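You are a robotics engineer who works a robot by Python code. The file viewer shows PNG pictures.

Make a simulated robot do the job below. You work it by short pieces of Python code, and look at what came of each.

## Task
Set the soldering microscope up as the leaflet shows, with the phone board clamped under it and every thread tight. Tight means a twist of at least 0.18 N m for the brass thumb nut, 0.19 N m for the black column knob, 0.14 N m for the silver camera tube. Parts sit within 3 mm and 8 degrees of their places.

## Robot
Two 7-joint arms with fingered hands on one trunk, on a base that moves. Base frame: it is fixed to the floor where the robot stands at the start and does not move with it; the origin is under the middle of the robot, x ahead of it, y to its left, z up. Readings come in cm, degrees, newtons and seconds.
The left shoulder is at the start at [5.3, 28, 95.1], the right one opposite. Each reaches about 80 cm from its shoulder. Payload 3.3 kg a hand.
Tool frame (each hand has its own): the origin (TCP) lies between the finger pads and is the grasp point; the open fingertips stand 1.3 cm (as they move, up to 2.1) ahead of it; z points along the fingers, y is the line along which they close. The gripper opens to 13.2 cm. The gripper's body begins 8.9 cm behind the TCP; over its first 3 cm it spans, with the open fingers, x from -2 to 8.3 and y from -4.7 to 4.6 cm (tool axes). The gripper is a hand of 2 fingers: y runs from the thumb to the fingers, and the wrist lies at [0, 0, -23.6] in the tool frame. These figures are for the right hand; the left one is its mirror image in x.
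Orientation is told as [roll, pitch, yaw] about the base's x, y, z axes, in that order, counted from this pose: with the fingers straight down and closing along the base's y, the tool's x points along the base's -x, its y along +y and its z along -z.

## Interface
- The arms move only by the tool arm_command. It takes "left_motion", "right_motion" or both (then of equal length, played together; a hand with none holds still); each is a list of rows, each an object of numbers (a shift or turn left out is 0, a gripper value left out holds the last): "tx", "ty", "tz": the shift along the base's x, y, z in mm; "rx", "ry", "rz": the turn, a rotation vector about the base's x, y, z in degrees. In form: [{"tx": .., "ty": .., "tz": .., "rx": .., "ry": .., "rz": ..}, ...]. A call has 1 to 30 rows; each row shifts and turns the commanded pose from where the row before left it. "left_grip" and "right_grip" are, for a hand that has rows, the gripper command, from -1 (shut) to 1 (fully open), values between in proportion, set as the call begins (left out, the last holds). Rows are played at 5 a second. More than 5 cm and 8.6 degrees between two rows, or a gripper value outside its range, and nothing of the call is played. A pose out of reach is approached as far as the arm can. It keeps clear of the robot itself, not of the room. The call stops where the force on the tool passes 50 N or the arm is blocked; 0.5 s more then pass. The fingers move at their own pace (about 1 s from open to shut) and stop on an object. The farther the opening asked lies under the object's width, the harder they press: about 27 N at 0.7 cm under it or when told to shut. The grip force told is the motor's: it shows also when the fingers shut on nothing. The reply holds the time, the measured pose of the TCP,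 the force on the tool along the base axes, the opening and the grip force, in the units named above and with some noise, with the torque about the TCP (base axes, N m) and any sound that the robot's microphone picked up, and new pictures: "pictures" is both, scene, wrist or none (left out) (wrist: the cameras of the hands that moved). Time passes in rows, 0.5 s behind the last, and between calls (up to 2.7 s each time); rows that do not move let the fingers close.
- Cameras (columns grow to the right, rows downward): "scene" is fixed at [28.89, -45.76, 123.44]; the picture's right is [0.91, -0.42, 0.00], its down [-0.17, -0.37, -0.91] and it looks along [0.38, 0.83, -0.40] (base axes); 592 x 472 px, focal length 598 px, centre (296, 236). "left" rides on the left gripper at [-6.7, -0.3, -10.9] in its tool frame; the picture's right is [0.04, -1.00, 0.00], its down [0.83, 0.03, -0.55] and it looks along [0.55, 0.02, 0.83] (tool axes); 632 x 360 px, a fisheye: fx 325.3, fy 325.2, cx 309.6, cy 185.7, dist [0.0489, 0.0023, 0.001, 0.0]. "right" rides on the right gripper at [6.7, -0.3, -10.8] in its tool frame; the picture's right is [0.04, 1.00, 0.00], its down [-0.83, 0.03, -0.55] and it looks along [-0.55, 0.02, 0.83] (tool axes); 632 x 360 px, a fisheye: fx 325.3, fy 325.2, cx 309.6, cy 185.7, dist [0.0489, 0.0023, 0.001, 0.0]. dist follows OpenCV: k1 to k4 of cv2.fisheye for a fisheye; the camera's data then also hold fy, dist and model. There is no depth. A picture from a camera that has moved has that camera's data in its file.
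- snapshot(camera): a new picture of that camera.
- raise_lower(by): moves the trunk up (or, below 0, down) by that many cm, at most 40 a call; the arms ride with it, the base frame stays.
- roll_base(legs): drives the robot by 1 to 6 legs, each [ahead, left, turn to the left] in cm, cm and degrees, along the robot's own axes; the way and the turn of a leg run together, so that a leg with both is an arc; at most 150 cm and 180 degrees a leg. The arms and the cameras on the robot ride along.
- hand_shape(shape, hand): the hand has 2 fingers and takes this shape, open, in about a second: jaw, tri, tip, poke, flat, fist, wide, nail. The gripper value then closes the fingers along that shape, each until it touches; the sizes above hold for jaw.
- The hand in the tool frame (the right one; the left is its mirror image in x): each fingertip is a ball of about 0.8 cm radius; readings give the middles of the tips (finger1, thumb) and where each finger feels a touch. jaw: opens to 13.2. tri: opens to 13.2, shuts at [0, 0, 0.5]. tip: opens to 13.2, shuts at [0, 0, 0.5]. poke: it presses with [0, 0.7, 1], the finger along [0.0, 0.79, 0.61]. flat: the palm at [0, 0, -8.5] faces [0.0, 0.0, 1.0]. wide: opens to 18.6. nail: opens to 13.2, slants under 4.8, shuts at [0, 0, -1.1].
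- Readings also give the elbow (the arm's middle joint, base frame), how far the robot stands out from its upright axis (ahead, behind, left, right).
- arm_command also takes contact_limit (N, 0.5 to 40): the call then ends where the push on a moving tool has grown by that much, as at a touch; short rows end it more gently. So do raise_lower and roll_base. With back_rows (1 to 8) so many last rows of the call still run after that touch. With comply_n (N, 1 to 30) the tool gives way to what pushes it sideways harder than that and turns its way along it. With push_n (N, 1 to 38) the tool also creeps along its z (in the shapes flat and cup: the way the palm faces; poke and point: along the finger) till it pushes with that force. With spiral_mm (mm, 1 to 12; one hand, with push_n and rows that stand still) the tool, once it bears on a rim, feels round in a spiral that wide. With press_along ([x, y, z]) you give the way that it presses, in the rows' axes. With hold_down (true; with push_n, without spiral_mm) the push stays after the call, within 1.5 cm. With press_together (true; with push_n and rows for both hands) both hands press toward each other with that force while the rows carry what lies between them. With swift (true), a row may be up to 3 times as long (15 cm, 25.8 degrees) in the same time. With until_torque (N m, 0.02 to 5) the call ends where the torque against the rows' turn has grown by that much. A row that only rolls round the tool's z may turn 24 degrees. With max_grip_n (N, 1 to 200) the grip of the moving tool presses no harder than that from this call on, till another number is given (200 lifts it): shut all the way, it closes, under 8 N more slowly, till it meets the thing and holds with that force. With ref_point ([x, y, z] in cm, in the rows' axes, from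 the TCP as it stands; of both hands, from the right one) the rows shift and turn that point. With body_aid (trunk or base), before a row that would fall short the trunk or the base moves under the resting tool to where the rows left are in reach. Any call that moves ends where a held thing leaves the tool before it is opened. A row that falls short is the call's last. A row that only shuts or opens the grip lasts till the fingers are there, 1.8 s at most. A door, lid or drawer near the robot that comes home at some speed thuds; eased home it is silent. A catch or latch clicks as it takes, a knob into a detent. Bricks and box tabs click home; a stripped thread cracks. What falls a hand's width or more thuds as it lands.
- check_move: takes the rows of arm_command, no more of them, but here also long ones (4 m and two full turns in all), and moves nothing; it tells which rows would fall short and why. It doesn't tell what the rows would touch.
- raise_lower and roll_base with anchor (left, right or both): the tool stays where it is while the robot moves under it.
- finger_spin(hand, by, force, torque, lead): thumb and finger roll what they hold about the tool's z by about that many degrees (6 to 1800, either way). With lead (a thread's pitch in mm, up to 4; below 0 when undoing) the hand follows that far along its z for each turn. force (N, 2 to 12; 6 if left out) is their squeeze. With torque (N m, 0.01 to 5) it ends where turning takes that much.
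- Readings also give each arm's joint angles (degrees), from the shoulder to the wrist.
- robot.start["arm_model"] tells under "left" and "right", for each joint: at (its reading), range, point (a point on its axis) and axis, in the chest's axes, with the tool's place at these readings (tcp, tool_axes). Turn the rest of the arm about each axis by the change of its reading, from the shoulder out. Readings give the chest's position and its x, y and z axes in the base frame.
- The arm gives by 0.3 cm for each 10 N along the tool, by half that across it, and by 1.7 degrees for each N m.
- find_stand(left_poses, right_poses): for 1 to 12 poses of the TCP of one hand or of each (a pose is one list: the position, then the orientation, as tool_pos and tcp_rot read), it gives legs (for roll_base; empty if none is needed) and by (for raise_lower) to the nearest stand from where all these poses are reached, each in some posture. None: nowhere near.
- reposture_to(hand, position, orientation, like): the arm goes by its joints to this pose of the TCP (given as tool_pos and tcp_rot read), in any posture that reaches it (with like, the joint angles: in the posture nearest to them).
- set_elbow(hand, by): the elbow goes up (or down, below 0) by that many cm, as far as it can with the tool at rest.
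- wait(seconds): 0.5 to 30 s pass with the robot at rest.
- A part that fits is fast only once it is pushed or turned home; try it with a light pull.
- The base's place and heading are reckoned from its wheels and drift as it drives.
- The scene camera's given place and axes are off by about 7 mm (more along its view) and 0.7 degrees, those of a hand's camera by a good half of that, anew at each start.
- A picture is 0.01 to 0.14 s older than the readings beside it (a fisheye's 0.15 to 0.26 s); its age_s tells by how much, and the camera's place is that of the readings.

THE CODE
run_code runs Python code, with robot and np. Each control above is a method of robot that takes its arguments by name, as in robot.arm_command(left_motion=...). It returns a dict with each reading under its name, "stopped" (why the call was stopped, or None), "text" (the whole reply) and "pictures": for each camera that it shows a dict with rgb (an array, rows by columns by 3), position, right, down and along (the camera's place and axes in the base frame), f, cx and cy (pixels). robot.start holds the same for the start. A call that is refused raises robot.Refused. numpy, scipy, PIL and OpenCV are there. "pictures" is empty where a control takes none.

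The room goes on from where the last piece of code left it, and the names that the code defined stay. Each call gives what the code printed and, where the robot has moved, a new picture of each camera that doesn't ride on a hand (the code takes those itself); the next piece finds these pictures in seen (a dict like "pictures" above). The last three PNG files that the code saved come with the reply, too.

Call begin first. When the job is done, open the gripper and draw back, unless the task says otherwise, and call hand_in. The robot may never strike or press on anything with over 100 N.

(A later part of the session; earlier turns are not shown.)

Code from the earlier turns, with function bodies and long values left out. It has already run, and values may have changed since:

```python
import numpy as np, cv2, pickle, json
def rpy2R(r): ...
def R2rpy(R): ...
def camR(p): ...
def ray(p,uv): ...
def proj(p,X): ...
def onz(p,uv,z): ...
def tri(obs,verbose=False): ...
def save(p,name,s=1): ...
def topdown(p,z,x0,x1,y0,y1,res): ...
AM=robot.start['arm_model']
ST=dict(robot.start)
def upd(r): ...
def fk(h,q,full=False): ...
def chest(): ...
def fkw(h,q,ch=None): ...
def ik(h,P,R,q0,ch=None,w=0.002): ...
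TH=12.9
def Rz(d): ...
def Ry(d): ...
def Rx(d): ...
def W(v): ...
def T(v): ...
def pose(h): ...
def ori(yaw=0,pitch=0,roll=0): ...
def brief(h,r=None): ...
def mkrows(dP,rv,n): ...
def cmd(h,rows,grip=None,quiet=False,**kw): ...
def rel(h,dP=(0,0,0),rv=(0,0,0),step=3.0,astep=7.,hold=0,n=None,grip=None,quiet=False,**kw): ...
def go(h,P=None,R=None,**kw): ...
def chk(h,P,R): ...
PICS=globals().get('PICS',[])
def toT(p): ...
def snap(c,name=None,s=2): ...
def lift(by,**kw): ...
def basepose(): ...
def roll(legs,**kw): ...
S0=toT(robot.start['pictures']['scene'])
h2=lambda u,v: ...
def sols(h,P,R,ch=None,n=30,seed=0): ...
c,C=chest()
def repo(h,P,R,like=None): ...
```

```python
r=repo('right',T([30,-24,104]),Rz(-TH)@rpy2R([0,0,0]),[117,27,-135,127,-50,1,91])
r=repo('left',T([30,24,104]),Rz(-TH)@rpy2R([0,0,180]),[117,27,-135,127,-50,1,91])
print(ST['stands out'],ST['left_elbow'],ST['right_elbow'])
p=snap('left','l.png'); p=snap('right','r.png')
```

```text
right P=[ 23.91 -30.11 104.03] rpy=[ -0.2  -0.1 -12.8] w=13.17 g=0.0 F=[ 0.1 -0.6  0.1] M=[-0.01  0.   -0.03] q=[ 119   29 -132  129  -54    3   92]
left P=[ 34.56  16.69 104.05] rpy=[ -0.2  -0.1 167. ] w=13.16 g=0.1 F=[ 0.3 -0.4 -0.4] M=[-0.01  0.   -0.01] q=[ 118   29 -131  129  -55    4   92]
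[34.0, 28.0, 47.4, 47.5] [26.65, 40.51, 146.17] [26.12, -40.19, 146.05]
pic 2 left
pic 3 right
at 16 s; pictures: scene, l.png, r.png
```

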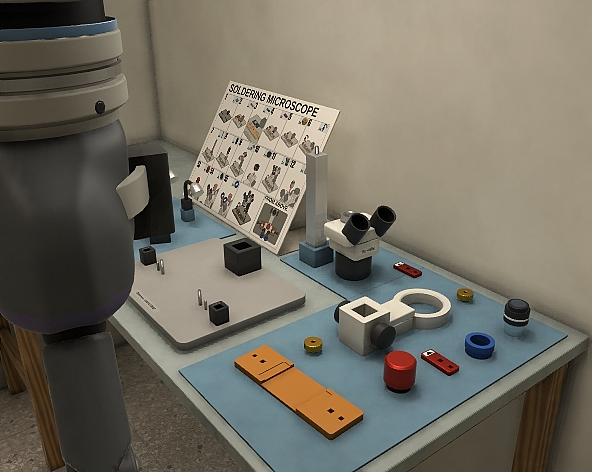

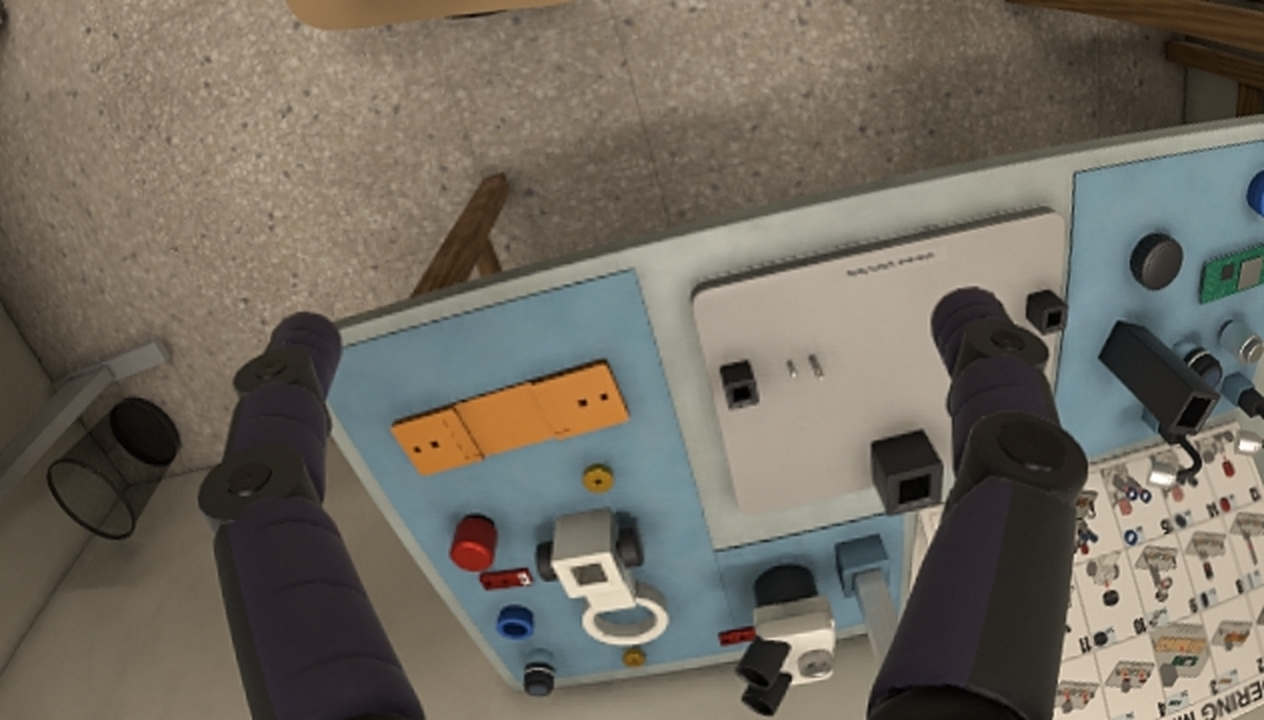

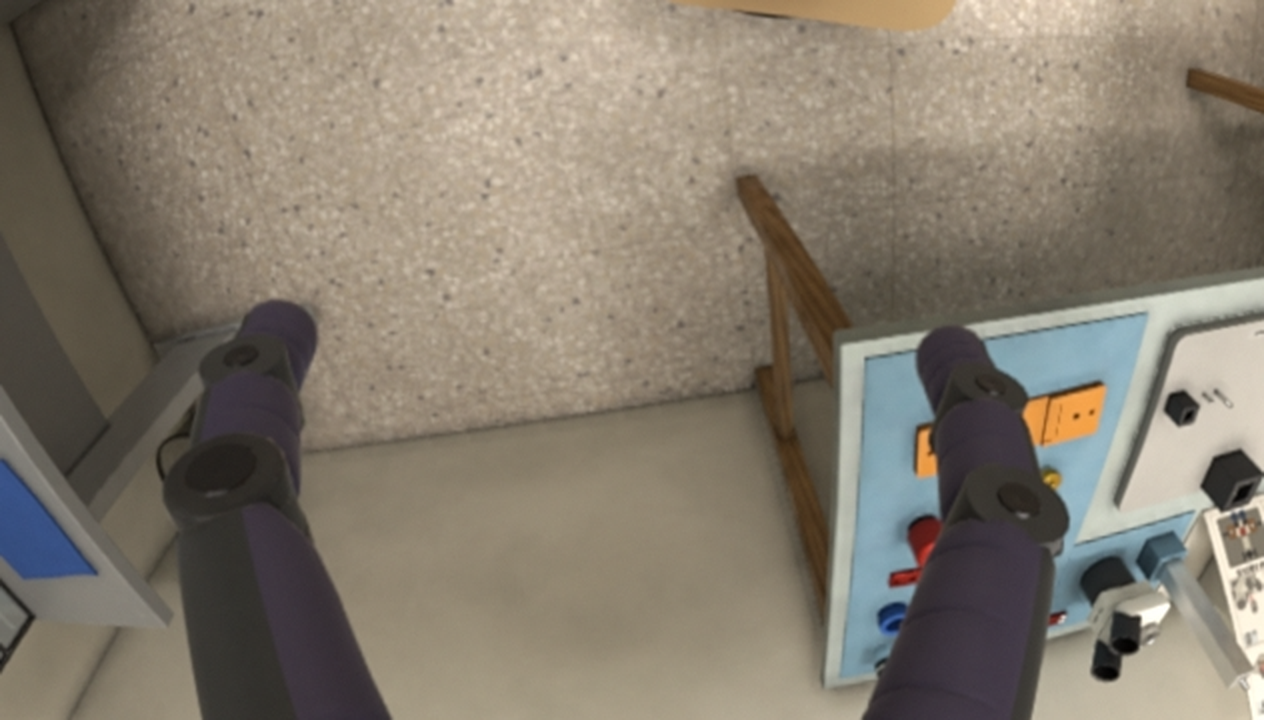

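```python
r=roll([[0,0,13.1],[0,32,0],[22,0,0]])
p=snap('left','l.png'); p=snap('right','r.png')
```

```text
left P=[ 52.04  55.65 103.99] rpy=[  -0.1   -0.2 -180. ] w=13.16 g=0.1 F=[-0.2  0.8 -0.2] M=[-0.03  0.03 -0.01] q=[ 118   29 -131  130  -55    3   93]
right P=[ 52.17   7.52 104.  ] rpy=[-0.2  0.1  0.3] w=13.17 g=0.0 F=[ 0.7 -0.3  0.4] M=[ 0.04  0.03 -0.01] q=[ 118   29 -131  130  -55    3   92]
base [22.08 31.66  0.2 ] [34.2, 30.5, 47.4, 47.5]
pic 4 left
pic 5 right
at 20 s; pictures: scene, l.png, r.png
```

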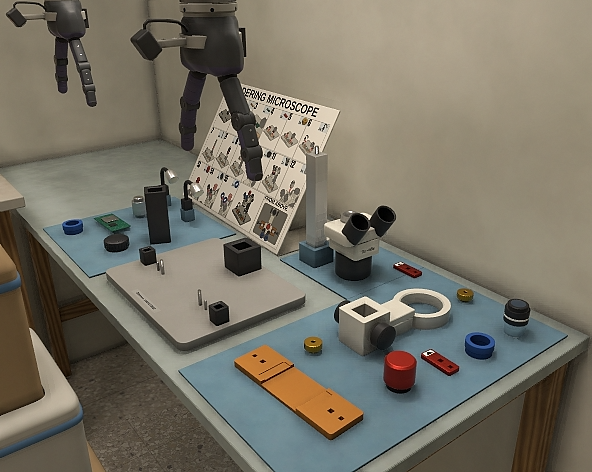

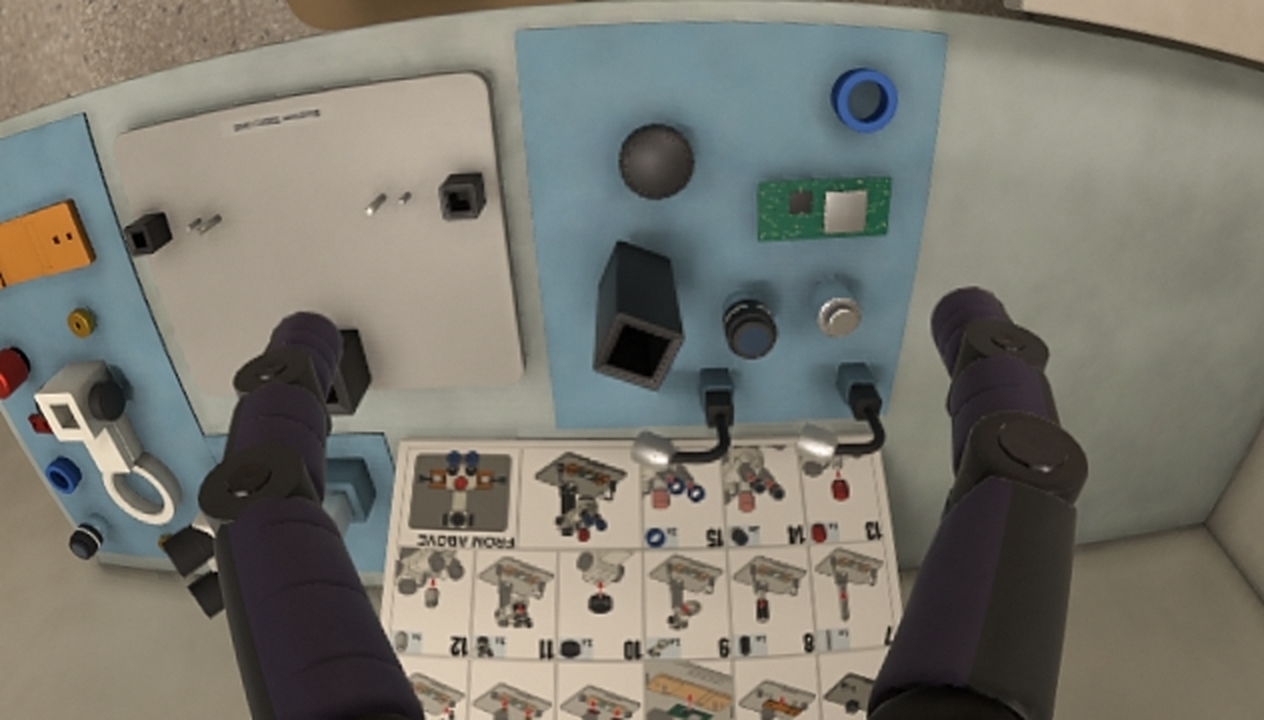

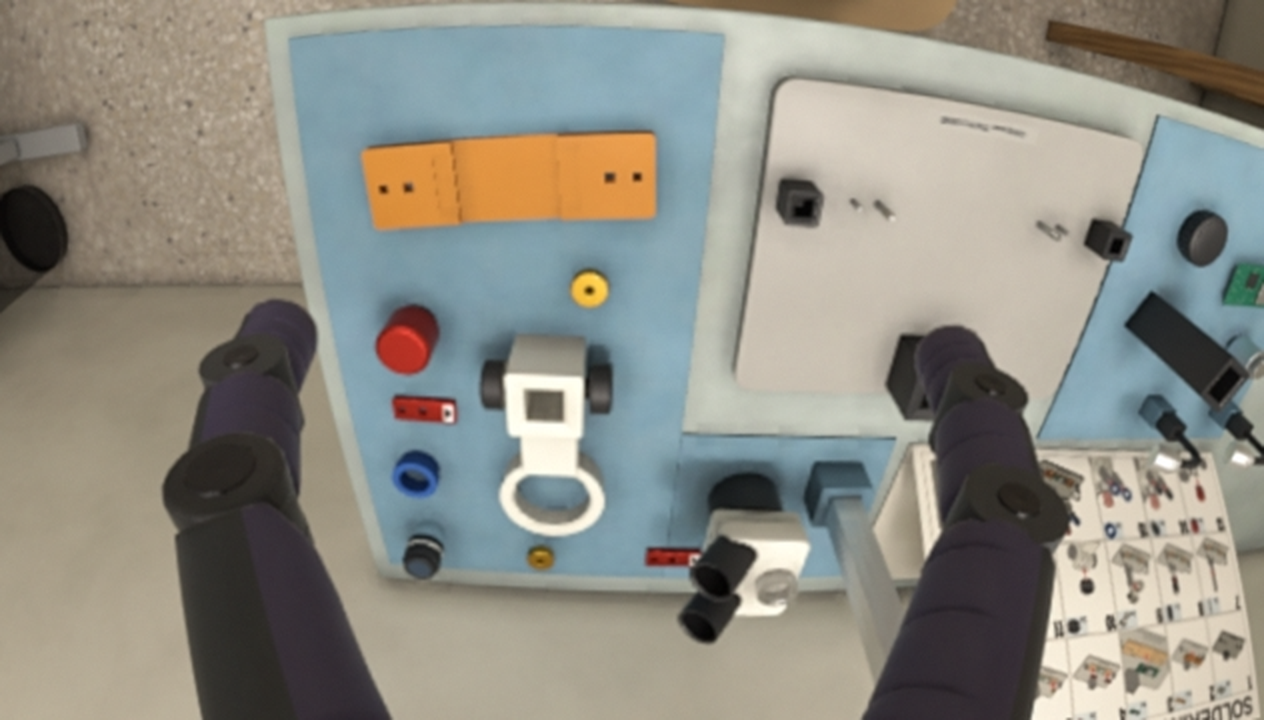

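```python
A=tri([(S0,(278,254)),(PICS[4],h2(399,440)),(PICS[5],h2(914,444))],True)
B=tri([(PICS[4],h2(880,446)),(PICS[5],h2(1213,453))],True)
CAMOFF={'left':np.array([-6.7,-0.3,-10.9]),'right':np.array([6.7,-0.3,-10.8])}
CAMDIR={'left':np.array([0.55,0.02,0.835]),'right':np.array([-0.55,0.02,0.835])}
def tcp_for_view(h,X,R,d): return np.array(X)-d*(R@CAMDIR[h])-R@CAMOFF[h]
R=ori(180,-20); P=tcp_for_view('left',[88.5,56.5,85],R,28); print(P)
chk('left',P,R)
```

```text
[79.8  35.38 72.57] [[0.1, 0.6], [-0.3, 1.5], [0.6, -1.0]]
[81.64 77.46 72.74] [[-0.0, -0.9], [0.0, 0.7]]
[76.06 56.76 93.75]
every row is in reach
left fingertips at the last pose, as now bent (base frame): [[63.1, 65.2, 93.3], [59.8, 79.6, 93.3]]
at 20 s; pictures: scene
```

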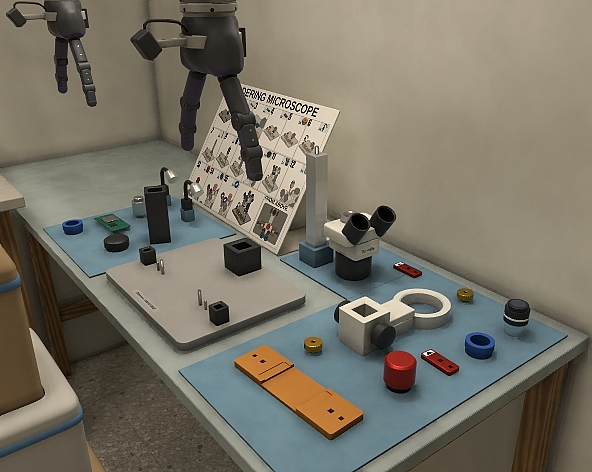

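```python
r=go('left',P,R)
def shape(h,s):
    r=upd(robot.hand_shape(shape=s,hand=h)); brief(h,r); print(ST[h+'_fingertips']); return r
shape('left','wide'); robot.wait(seconds=0.5)
p=snap('left'); 
def up(p,name,s=2.5): save(p['rgb'][::-1,::-1].copy(),name,s)
up(p,'l.png',3)
```

```text
left P=[76.04 56.9  93.88] rpy=[ -0.1  19.7 179.9] w=13.16 g=0.0 F=[ 0.  -1.1  0. ] M=[-0.   -0.02  0.  ] q=[  90   21 -124   72  -46   -6   54] | left joints allow a turn about the tool's z of: [240.0, -320.0]
left P=[75.86 56.95 93.8 ] rpy=[ -0.1  19.8 179.7] w=18.58 g=0.1 F=[ 0.2 -0.8 -0.1] M=[ 0.02 -0.02  0.03] q=[  90   21 -124   72  -46   -6   54]
[[0.02, 10.08, -1.21], [-0.04, -10.18, -1.48]]
pic 6 left
at 24 s; pictures: scene, l.png
```

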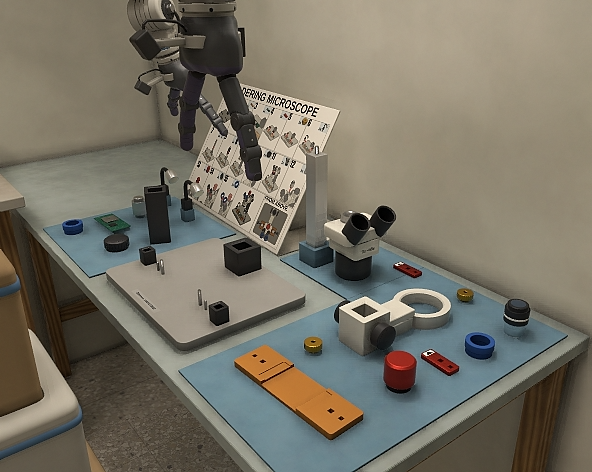

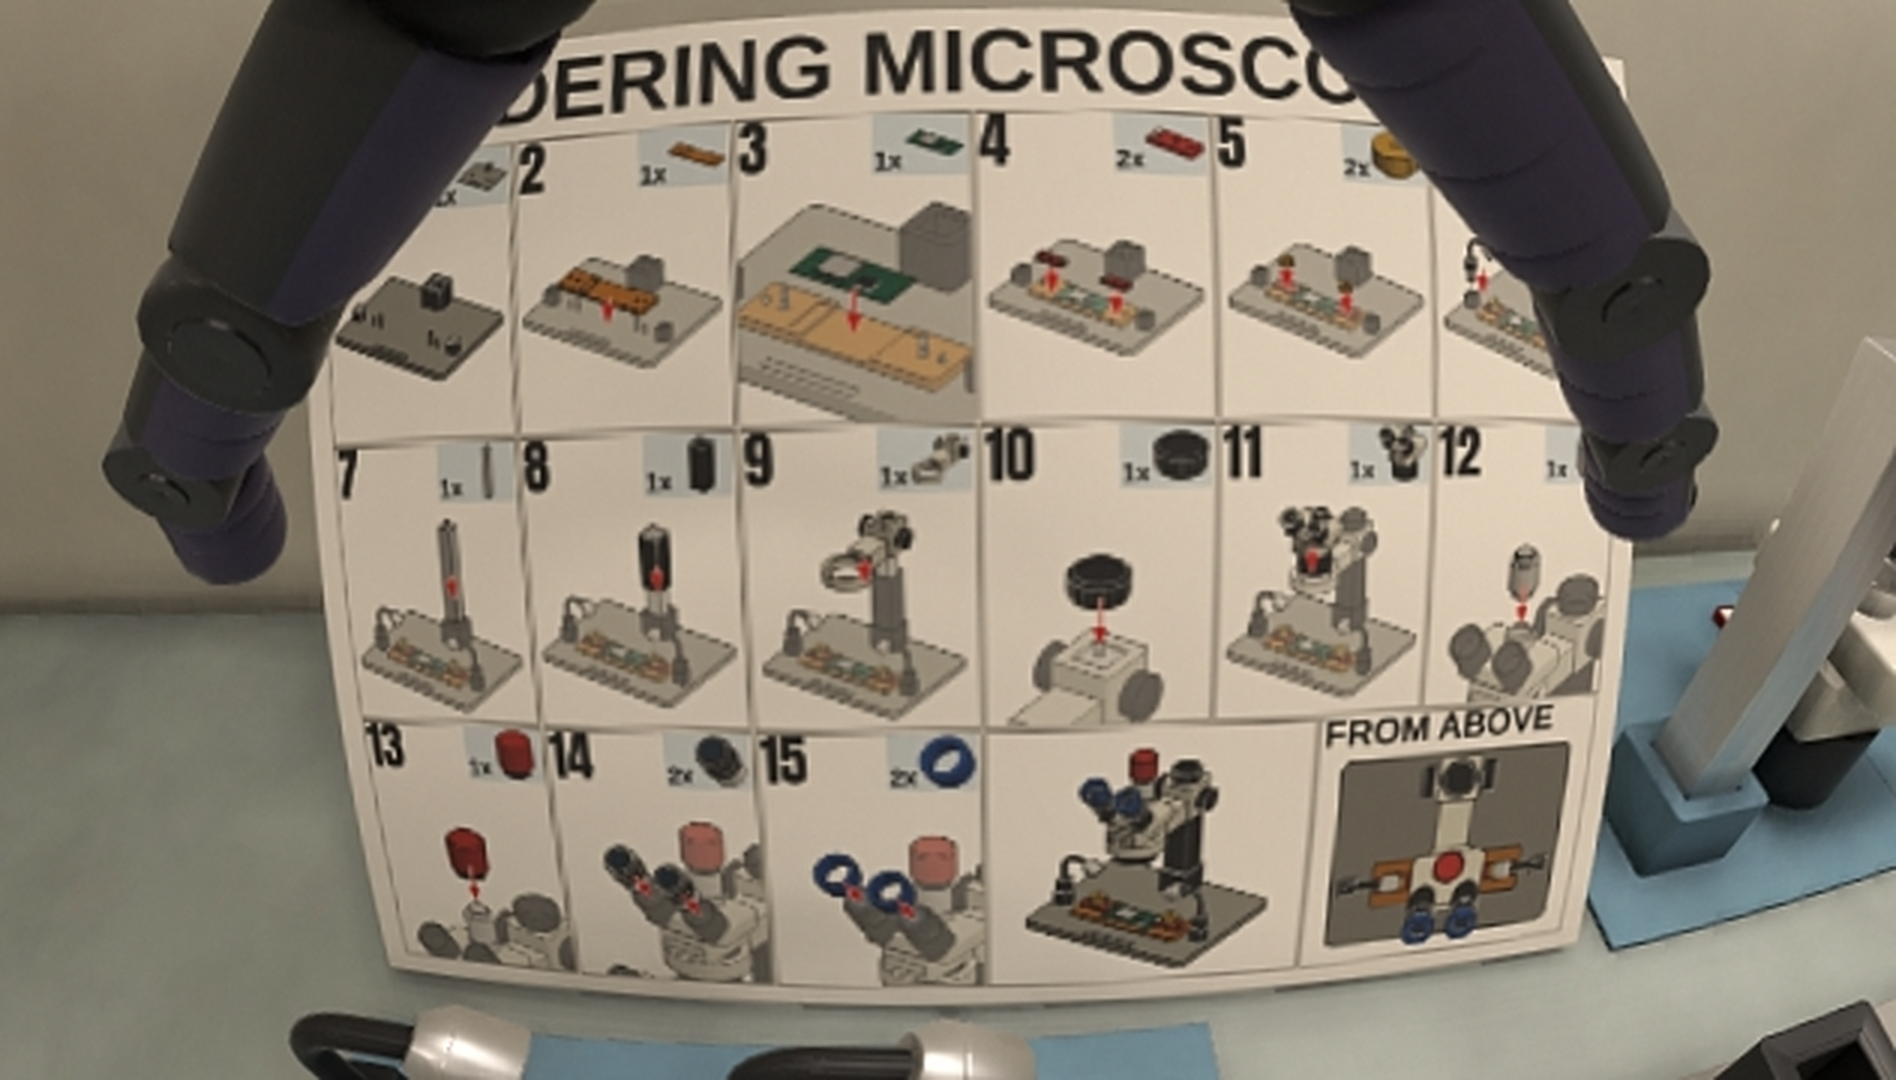

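```python
r=go('right',[58,-2,106],ori(0))
r=lift(-12,anchor='both')
def leaf(b,L): return np.array([79.8+(b-35.4)*0.043+0.545*L,b,72.5+0.838*L])
R=ori(180,-30)
for b in (66,56,46):
    P=tcp_for_view('left',leaf(b,21),R,17); print(P); chk('left',P,R)
```

```text
right P=[ 58.1   -2.02 105.89] rpy=[0.1 0.1 0.2] w=13.17 g=0.0 F=[0.1 0.6 0.1] M=[-0.04  0.01  0.01] q=[ 116   46 -127  112  -68   10   62] | right joints allow a turn about the tool's z of: [110.0, -230.0]
left P=[76.02 56.93 93.92] rpy=[  0.1  20.  179.9] w=18.59 g=0.0 F=[ 0.6 -0.5 -0.6] M=[-0.01 -0.01  0.03] q=[ 107   25 -120   83  -57    0   59]
right P=[ 58.11  -1.82 105.98] rpy=[ 0.1  0.2 -0.2] w=13.17 g=0.0 F=[1.  0.4 1.3] M=[0.01 0.02 0.04] q=[ 135   45 -122  111  -80   28   60]
chest [ 22.72  31.62 123.19] [ 0.97  0.23 -0.02] [-51.5, 24.6] [54.8, 30.5, 45.7, 54.2]
[88.62 66.04 91.63]
every row is in reach
left fingertips at the last pose, as now bent (base frame): [[73.4, 74.0, 92.6], [68.6, 93.9, 92.9]]
[88.19 56.04 91.63]
every row is in reach
left fingertips at the last pose, as now bent (base frame): [[75.2, 64.2, 92.6], [70.4, 84.0, 92.9]]
[87.76 46.04 91.63]
every row is in reach
left fingertips at the last pose, as now bent (base frame): [[77.0, 54.4, 92.6], [72.2, 74.2, 92.9]]
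at 28 s; pictures: scene
```

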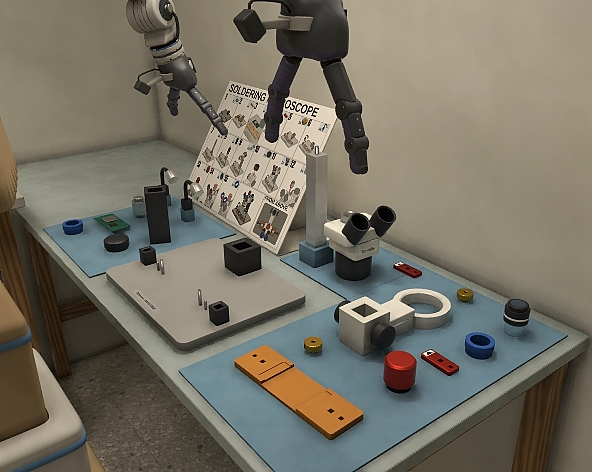

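```python
def u3(u,v,s=3): return np.array([631-((u+.5)/s-.5),359-((v+.5)/s-.5)])
for a,b in [((980,420),(644,661)),((985,731),(644,551)),((737,428),(731,659)),((1220,418),(555,662))]:
    X=tri([(PICS[6],u3(*a)),(PICS[4],h2(*b))],True); print('  model',leaf(X[1],(X[2]-72.5)/.838))
```

```text
[87.69 56.05 88.89] [[0.2, 0.6], [-0.1, -0.3]]
  model [91.35 56.05 88.89]
[82.79 56.26 82.42] [[0.6, -0.2], [-0.3, 0.1]]
  model [87.15 56.26 82.42]
[88.75 62.6  88.37] [[-0.1, 1.1], [0.0, -0.6]]
  model [91.29 62.6  88.37]
[88.4  49.43 88.39] [[0.1, 1.1], [-0.0, -0.6]]
  model [90.73 49.43 88.39]
at 28 s; pictures: none, as the robot has not moved
```

```python
r=rel('left',[0,-9,0],hold=2); p7=snap('left')
r=rel('left',[0,18,0],hold=2); p8=snap('left')
sift=cv2.SIFT_create(contrastThreshold=0.02)
def match(p,q,ratio=0.7):
    g=lambda p:cv2.resize(cv2.cvtColor(p['rgb'],cv2.COLOR_RGB2GRAY),None,fx=2,fy=2,interpolation=cv2.INTER_CUBIC)
    k1,d1=sift.detectAndCompute(g(p),None); k2,d2=sift.detectAndCompute(g(q),None)
    m=cv2.BFMatcher().knnMatch(d1,d2,k=2)
    return [((np.array(k1[a.queryIdx].pt)+.5)/2-.5,(np.array(k2[a.trainIdx].pt)+.5)/2-.5) for a,b in m if a.distance<ratio*b.distance]
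Xs=[]
for q in (p7,p8):
  for a,b in match(PICS[6],q):
    if np.linalg.norm(a-b)<10: continue
    X=tri([(PICS[6],a),(q,b)]); e=np.linalg.norm(proj(q,X)-b)
    if e<1.5 and 78<X[0]<100 and 37<X[1]<76 and X[2]>74: Xs.append(X)
Xs=np.array(Xs); print(len(Xs))
A_=np.c_[np.ones(len(Xs)),Xs[:,1]-56,Xs[:,2]-72.5]; w=np.ones(len(Xs),bool)
for _ in range(4):
    co=np.linalg.lstsq(A_[w],Xs[w,0],rcond=None)[0]; res=A_@co-Xs[:,0]; w=abs(res)<max(0.3,2*res[w].std())
print(np.round(co,4).tolist(),res[w].std(),w.sum())
up(p7,'l.png',3); up(p8,'l2.png',3)
```

```text
left P=[75.88 47.83 94.03] rpy=[  0.1  20.  179.9] w=18.59 g=0.0 F=[ 0.1 -0.5  0. ] M=[-0.   -0.01  0.  ] q=[ 104   11 -116   76  -62    0   66] | left_mean force: [0.15, -0.13, 0.11] / right_mean force: [-0.02, -0.12, -0.11] / left joints allow a turn about the tool's z of: [250.0, -120.0]
pic 7 left
left P=[76.18 65.85 93.97] rpy=[  0.2  20.  179.9] w=18.59 g=0.0 F=[-0.2  0.1 -1.1] M=[-0.01  0.   -0.03] q=[ 109   36 -124   82  -54    3   47] | left_mean force: [-0.03, 0.01, -0.12] / right_mean force: [-0.2, -0.06, -0.05] / left joints allow a turn about the tool's z of: [230.0, -140.0]
pic 8 left
1301
[80.4226, 0.0305, 0.5753] 0.09920891726239982 1243
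at 33 s; pictures: scene, l.png, l2.png
```

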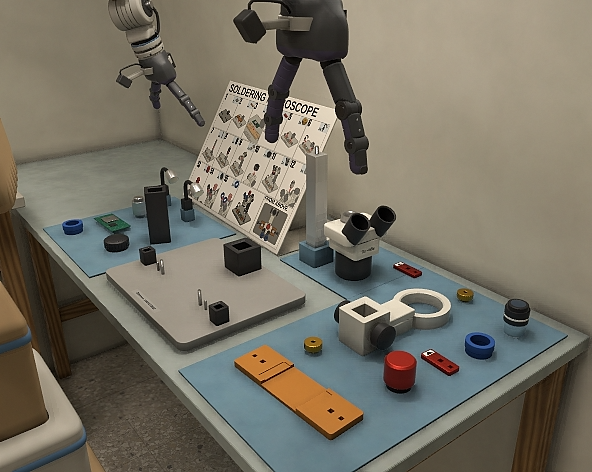

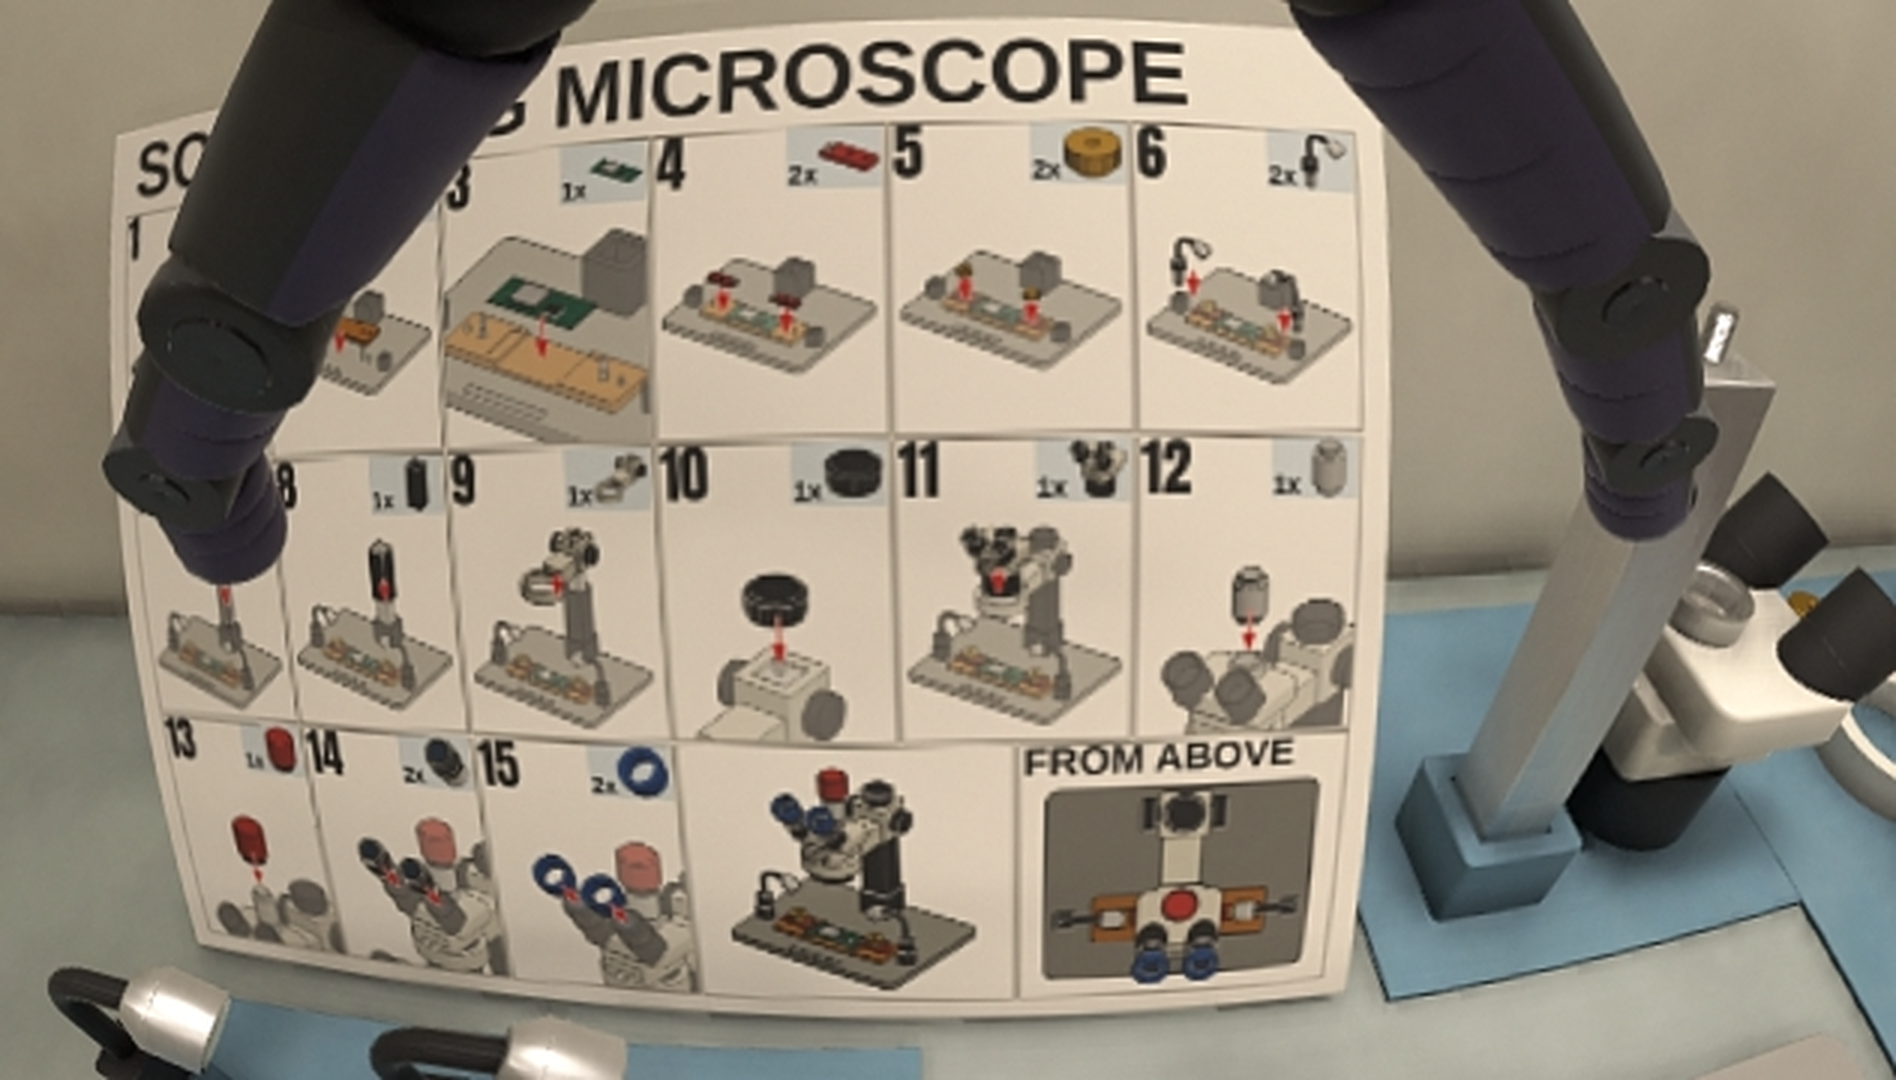

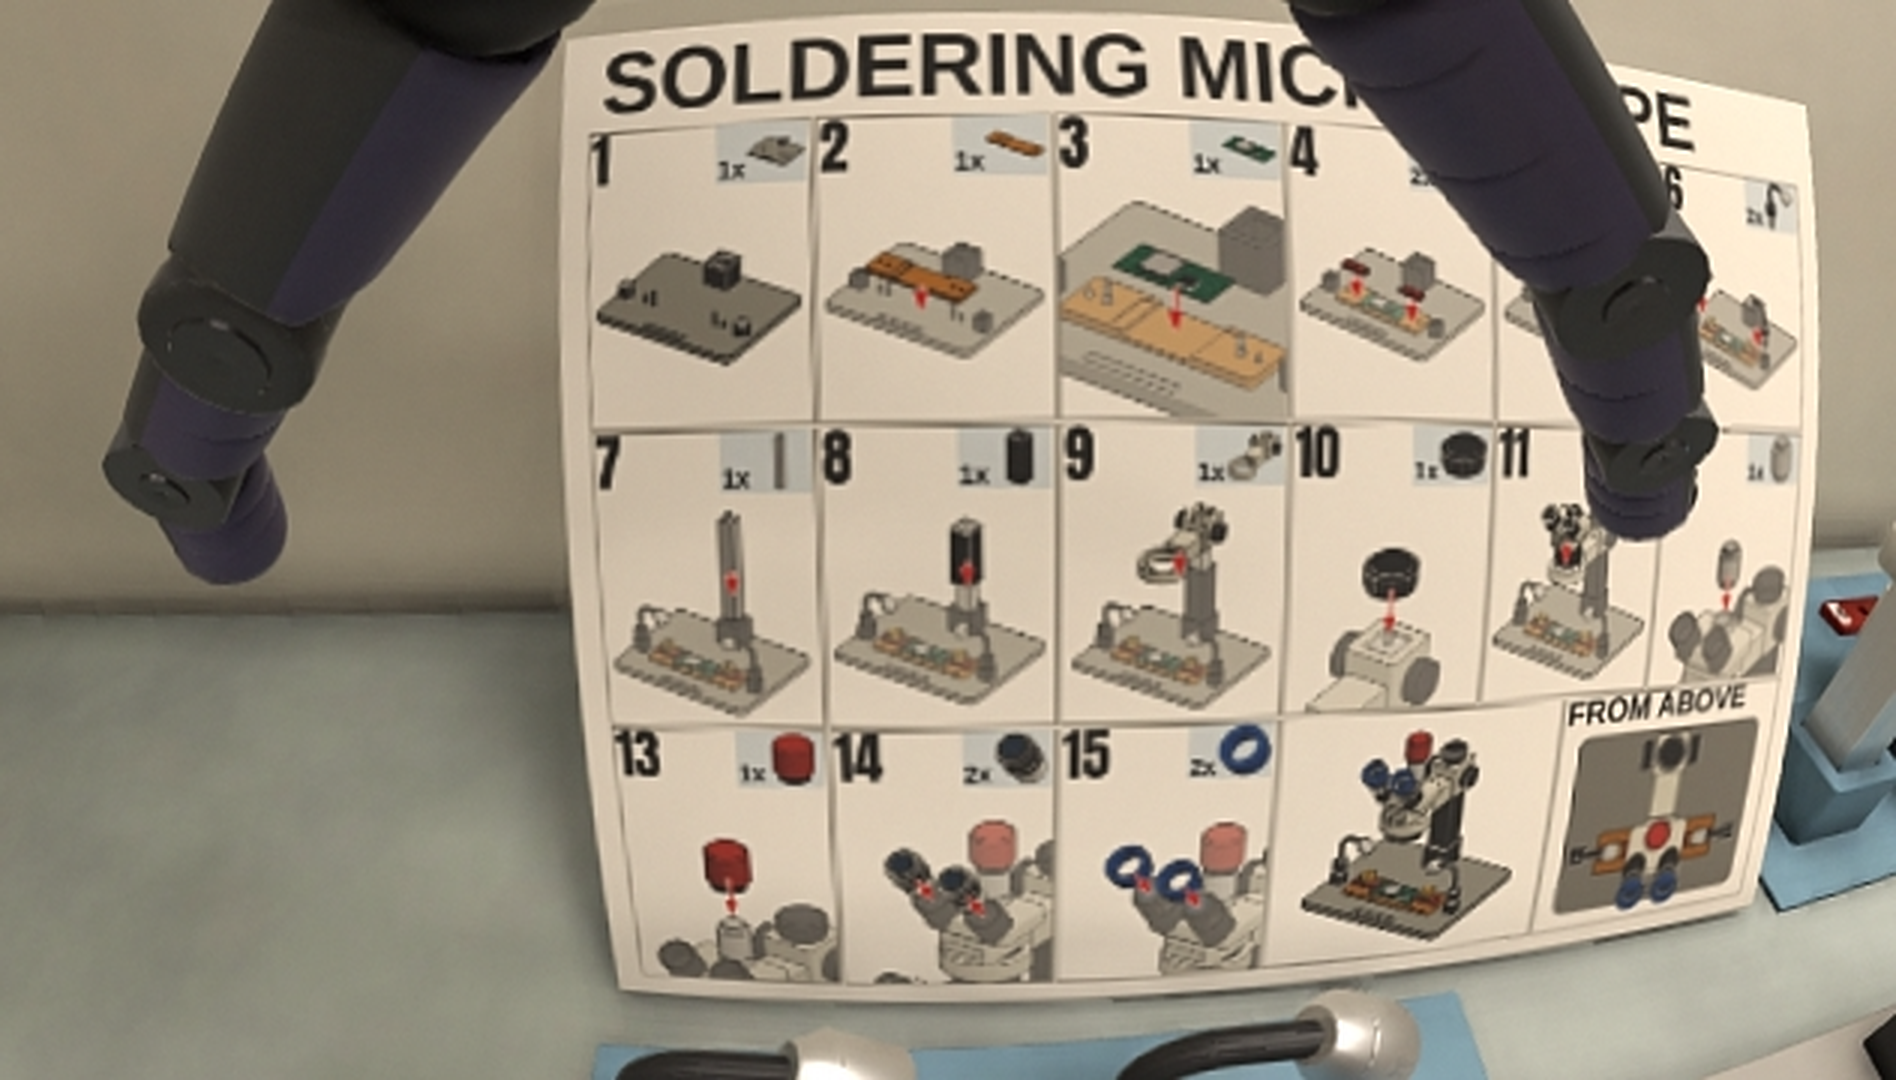

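```python
def leaf(b,L): return np.array([80.42+(b-56)*0.0305+0.499*L,b,72.5+0.867*L])
def rect(p,b0,b1,L0,L1,res=0.0125):
    bs=np.arange(b1,b0,-res); Ls=np.arange(L1,L0,-res)
    Lg,Bg=np.meshgrid(Ls,bs,indexing='ij')
    X=np.stack([80.42+(Bg-56)*0.0305+0.499*Lg,Bg,72.5+0.867*Lg],-1)
    uv=proj(p,X).astype(np.float32)
    return cv2.remap(p['rgb'],uv[...,0],uv[...,1],cv2.INTER_LANCZOS4)
R=ori(180,-27); LP={}
for b in (66,56.5,47):
    r=go('left',tcp_for_view('left',leaf(b,19.5),R,17),R,hold=2,step=2); LP[b]=snap('left')
    up(LP[b],f'leaf{int(b)}.png',3)
```

```text
left P=[86.41 66.13 91.17] rpy=[  -0.2   26.9 -180. ] w=18.59 g=0.0 F=[ 0.1 -0.2 -0.1] M=[0.   0.02 0.  ] q=[  96   21 -126   45  -43   12   36] | left_mean force: [0.36, 0.06, -0.2] / right_mean force: [0.09, -0.21, -0.28] / left joints allow a turn about the tool's z of: [220.0, -360.0]
pic 9 left
left P=[86.41 56.53 90.94] rpy=[   0.    27.2 -180. ] w=18.59 g=0.0 F=[-0.1 -0.4  0.2] M=[ 0.01 -0.    0.  ] q=[  95   11 -122   45  -48    6   43] | left_mean force: [-0.01, -0.03, 0.0] / right_mean force: [0.08, -0.2, 0.08] / left joints allow a turn about the tool's z of: [230.0, -360.0]
pic 10 left
left P=[85.95 46.99 91.22] rpy=[  -0.1   27.  -180. ] w=18.59 g=0.0 F=[ 0.3  0.2 -0.9] M=[-0.01  0.01 -0.02] q=[  92   -5 -122   31  -53    8   47] | left_mean force: [0.13, 0.03, -0.12] / right_mean force: [-0.08, -0.12, 0.16] / left joints allow a turn about the tool's z of: [240.0, -140.0]
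pic 11 left
at 39 s; pictures: scene, leaf66.png, leaf56.png, leaf47.png
```

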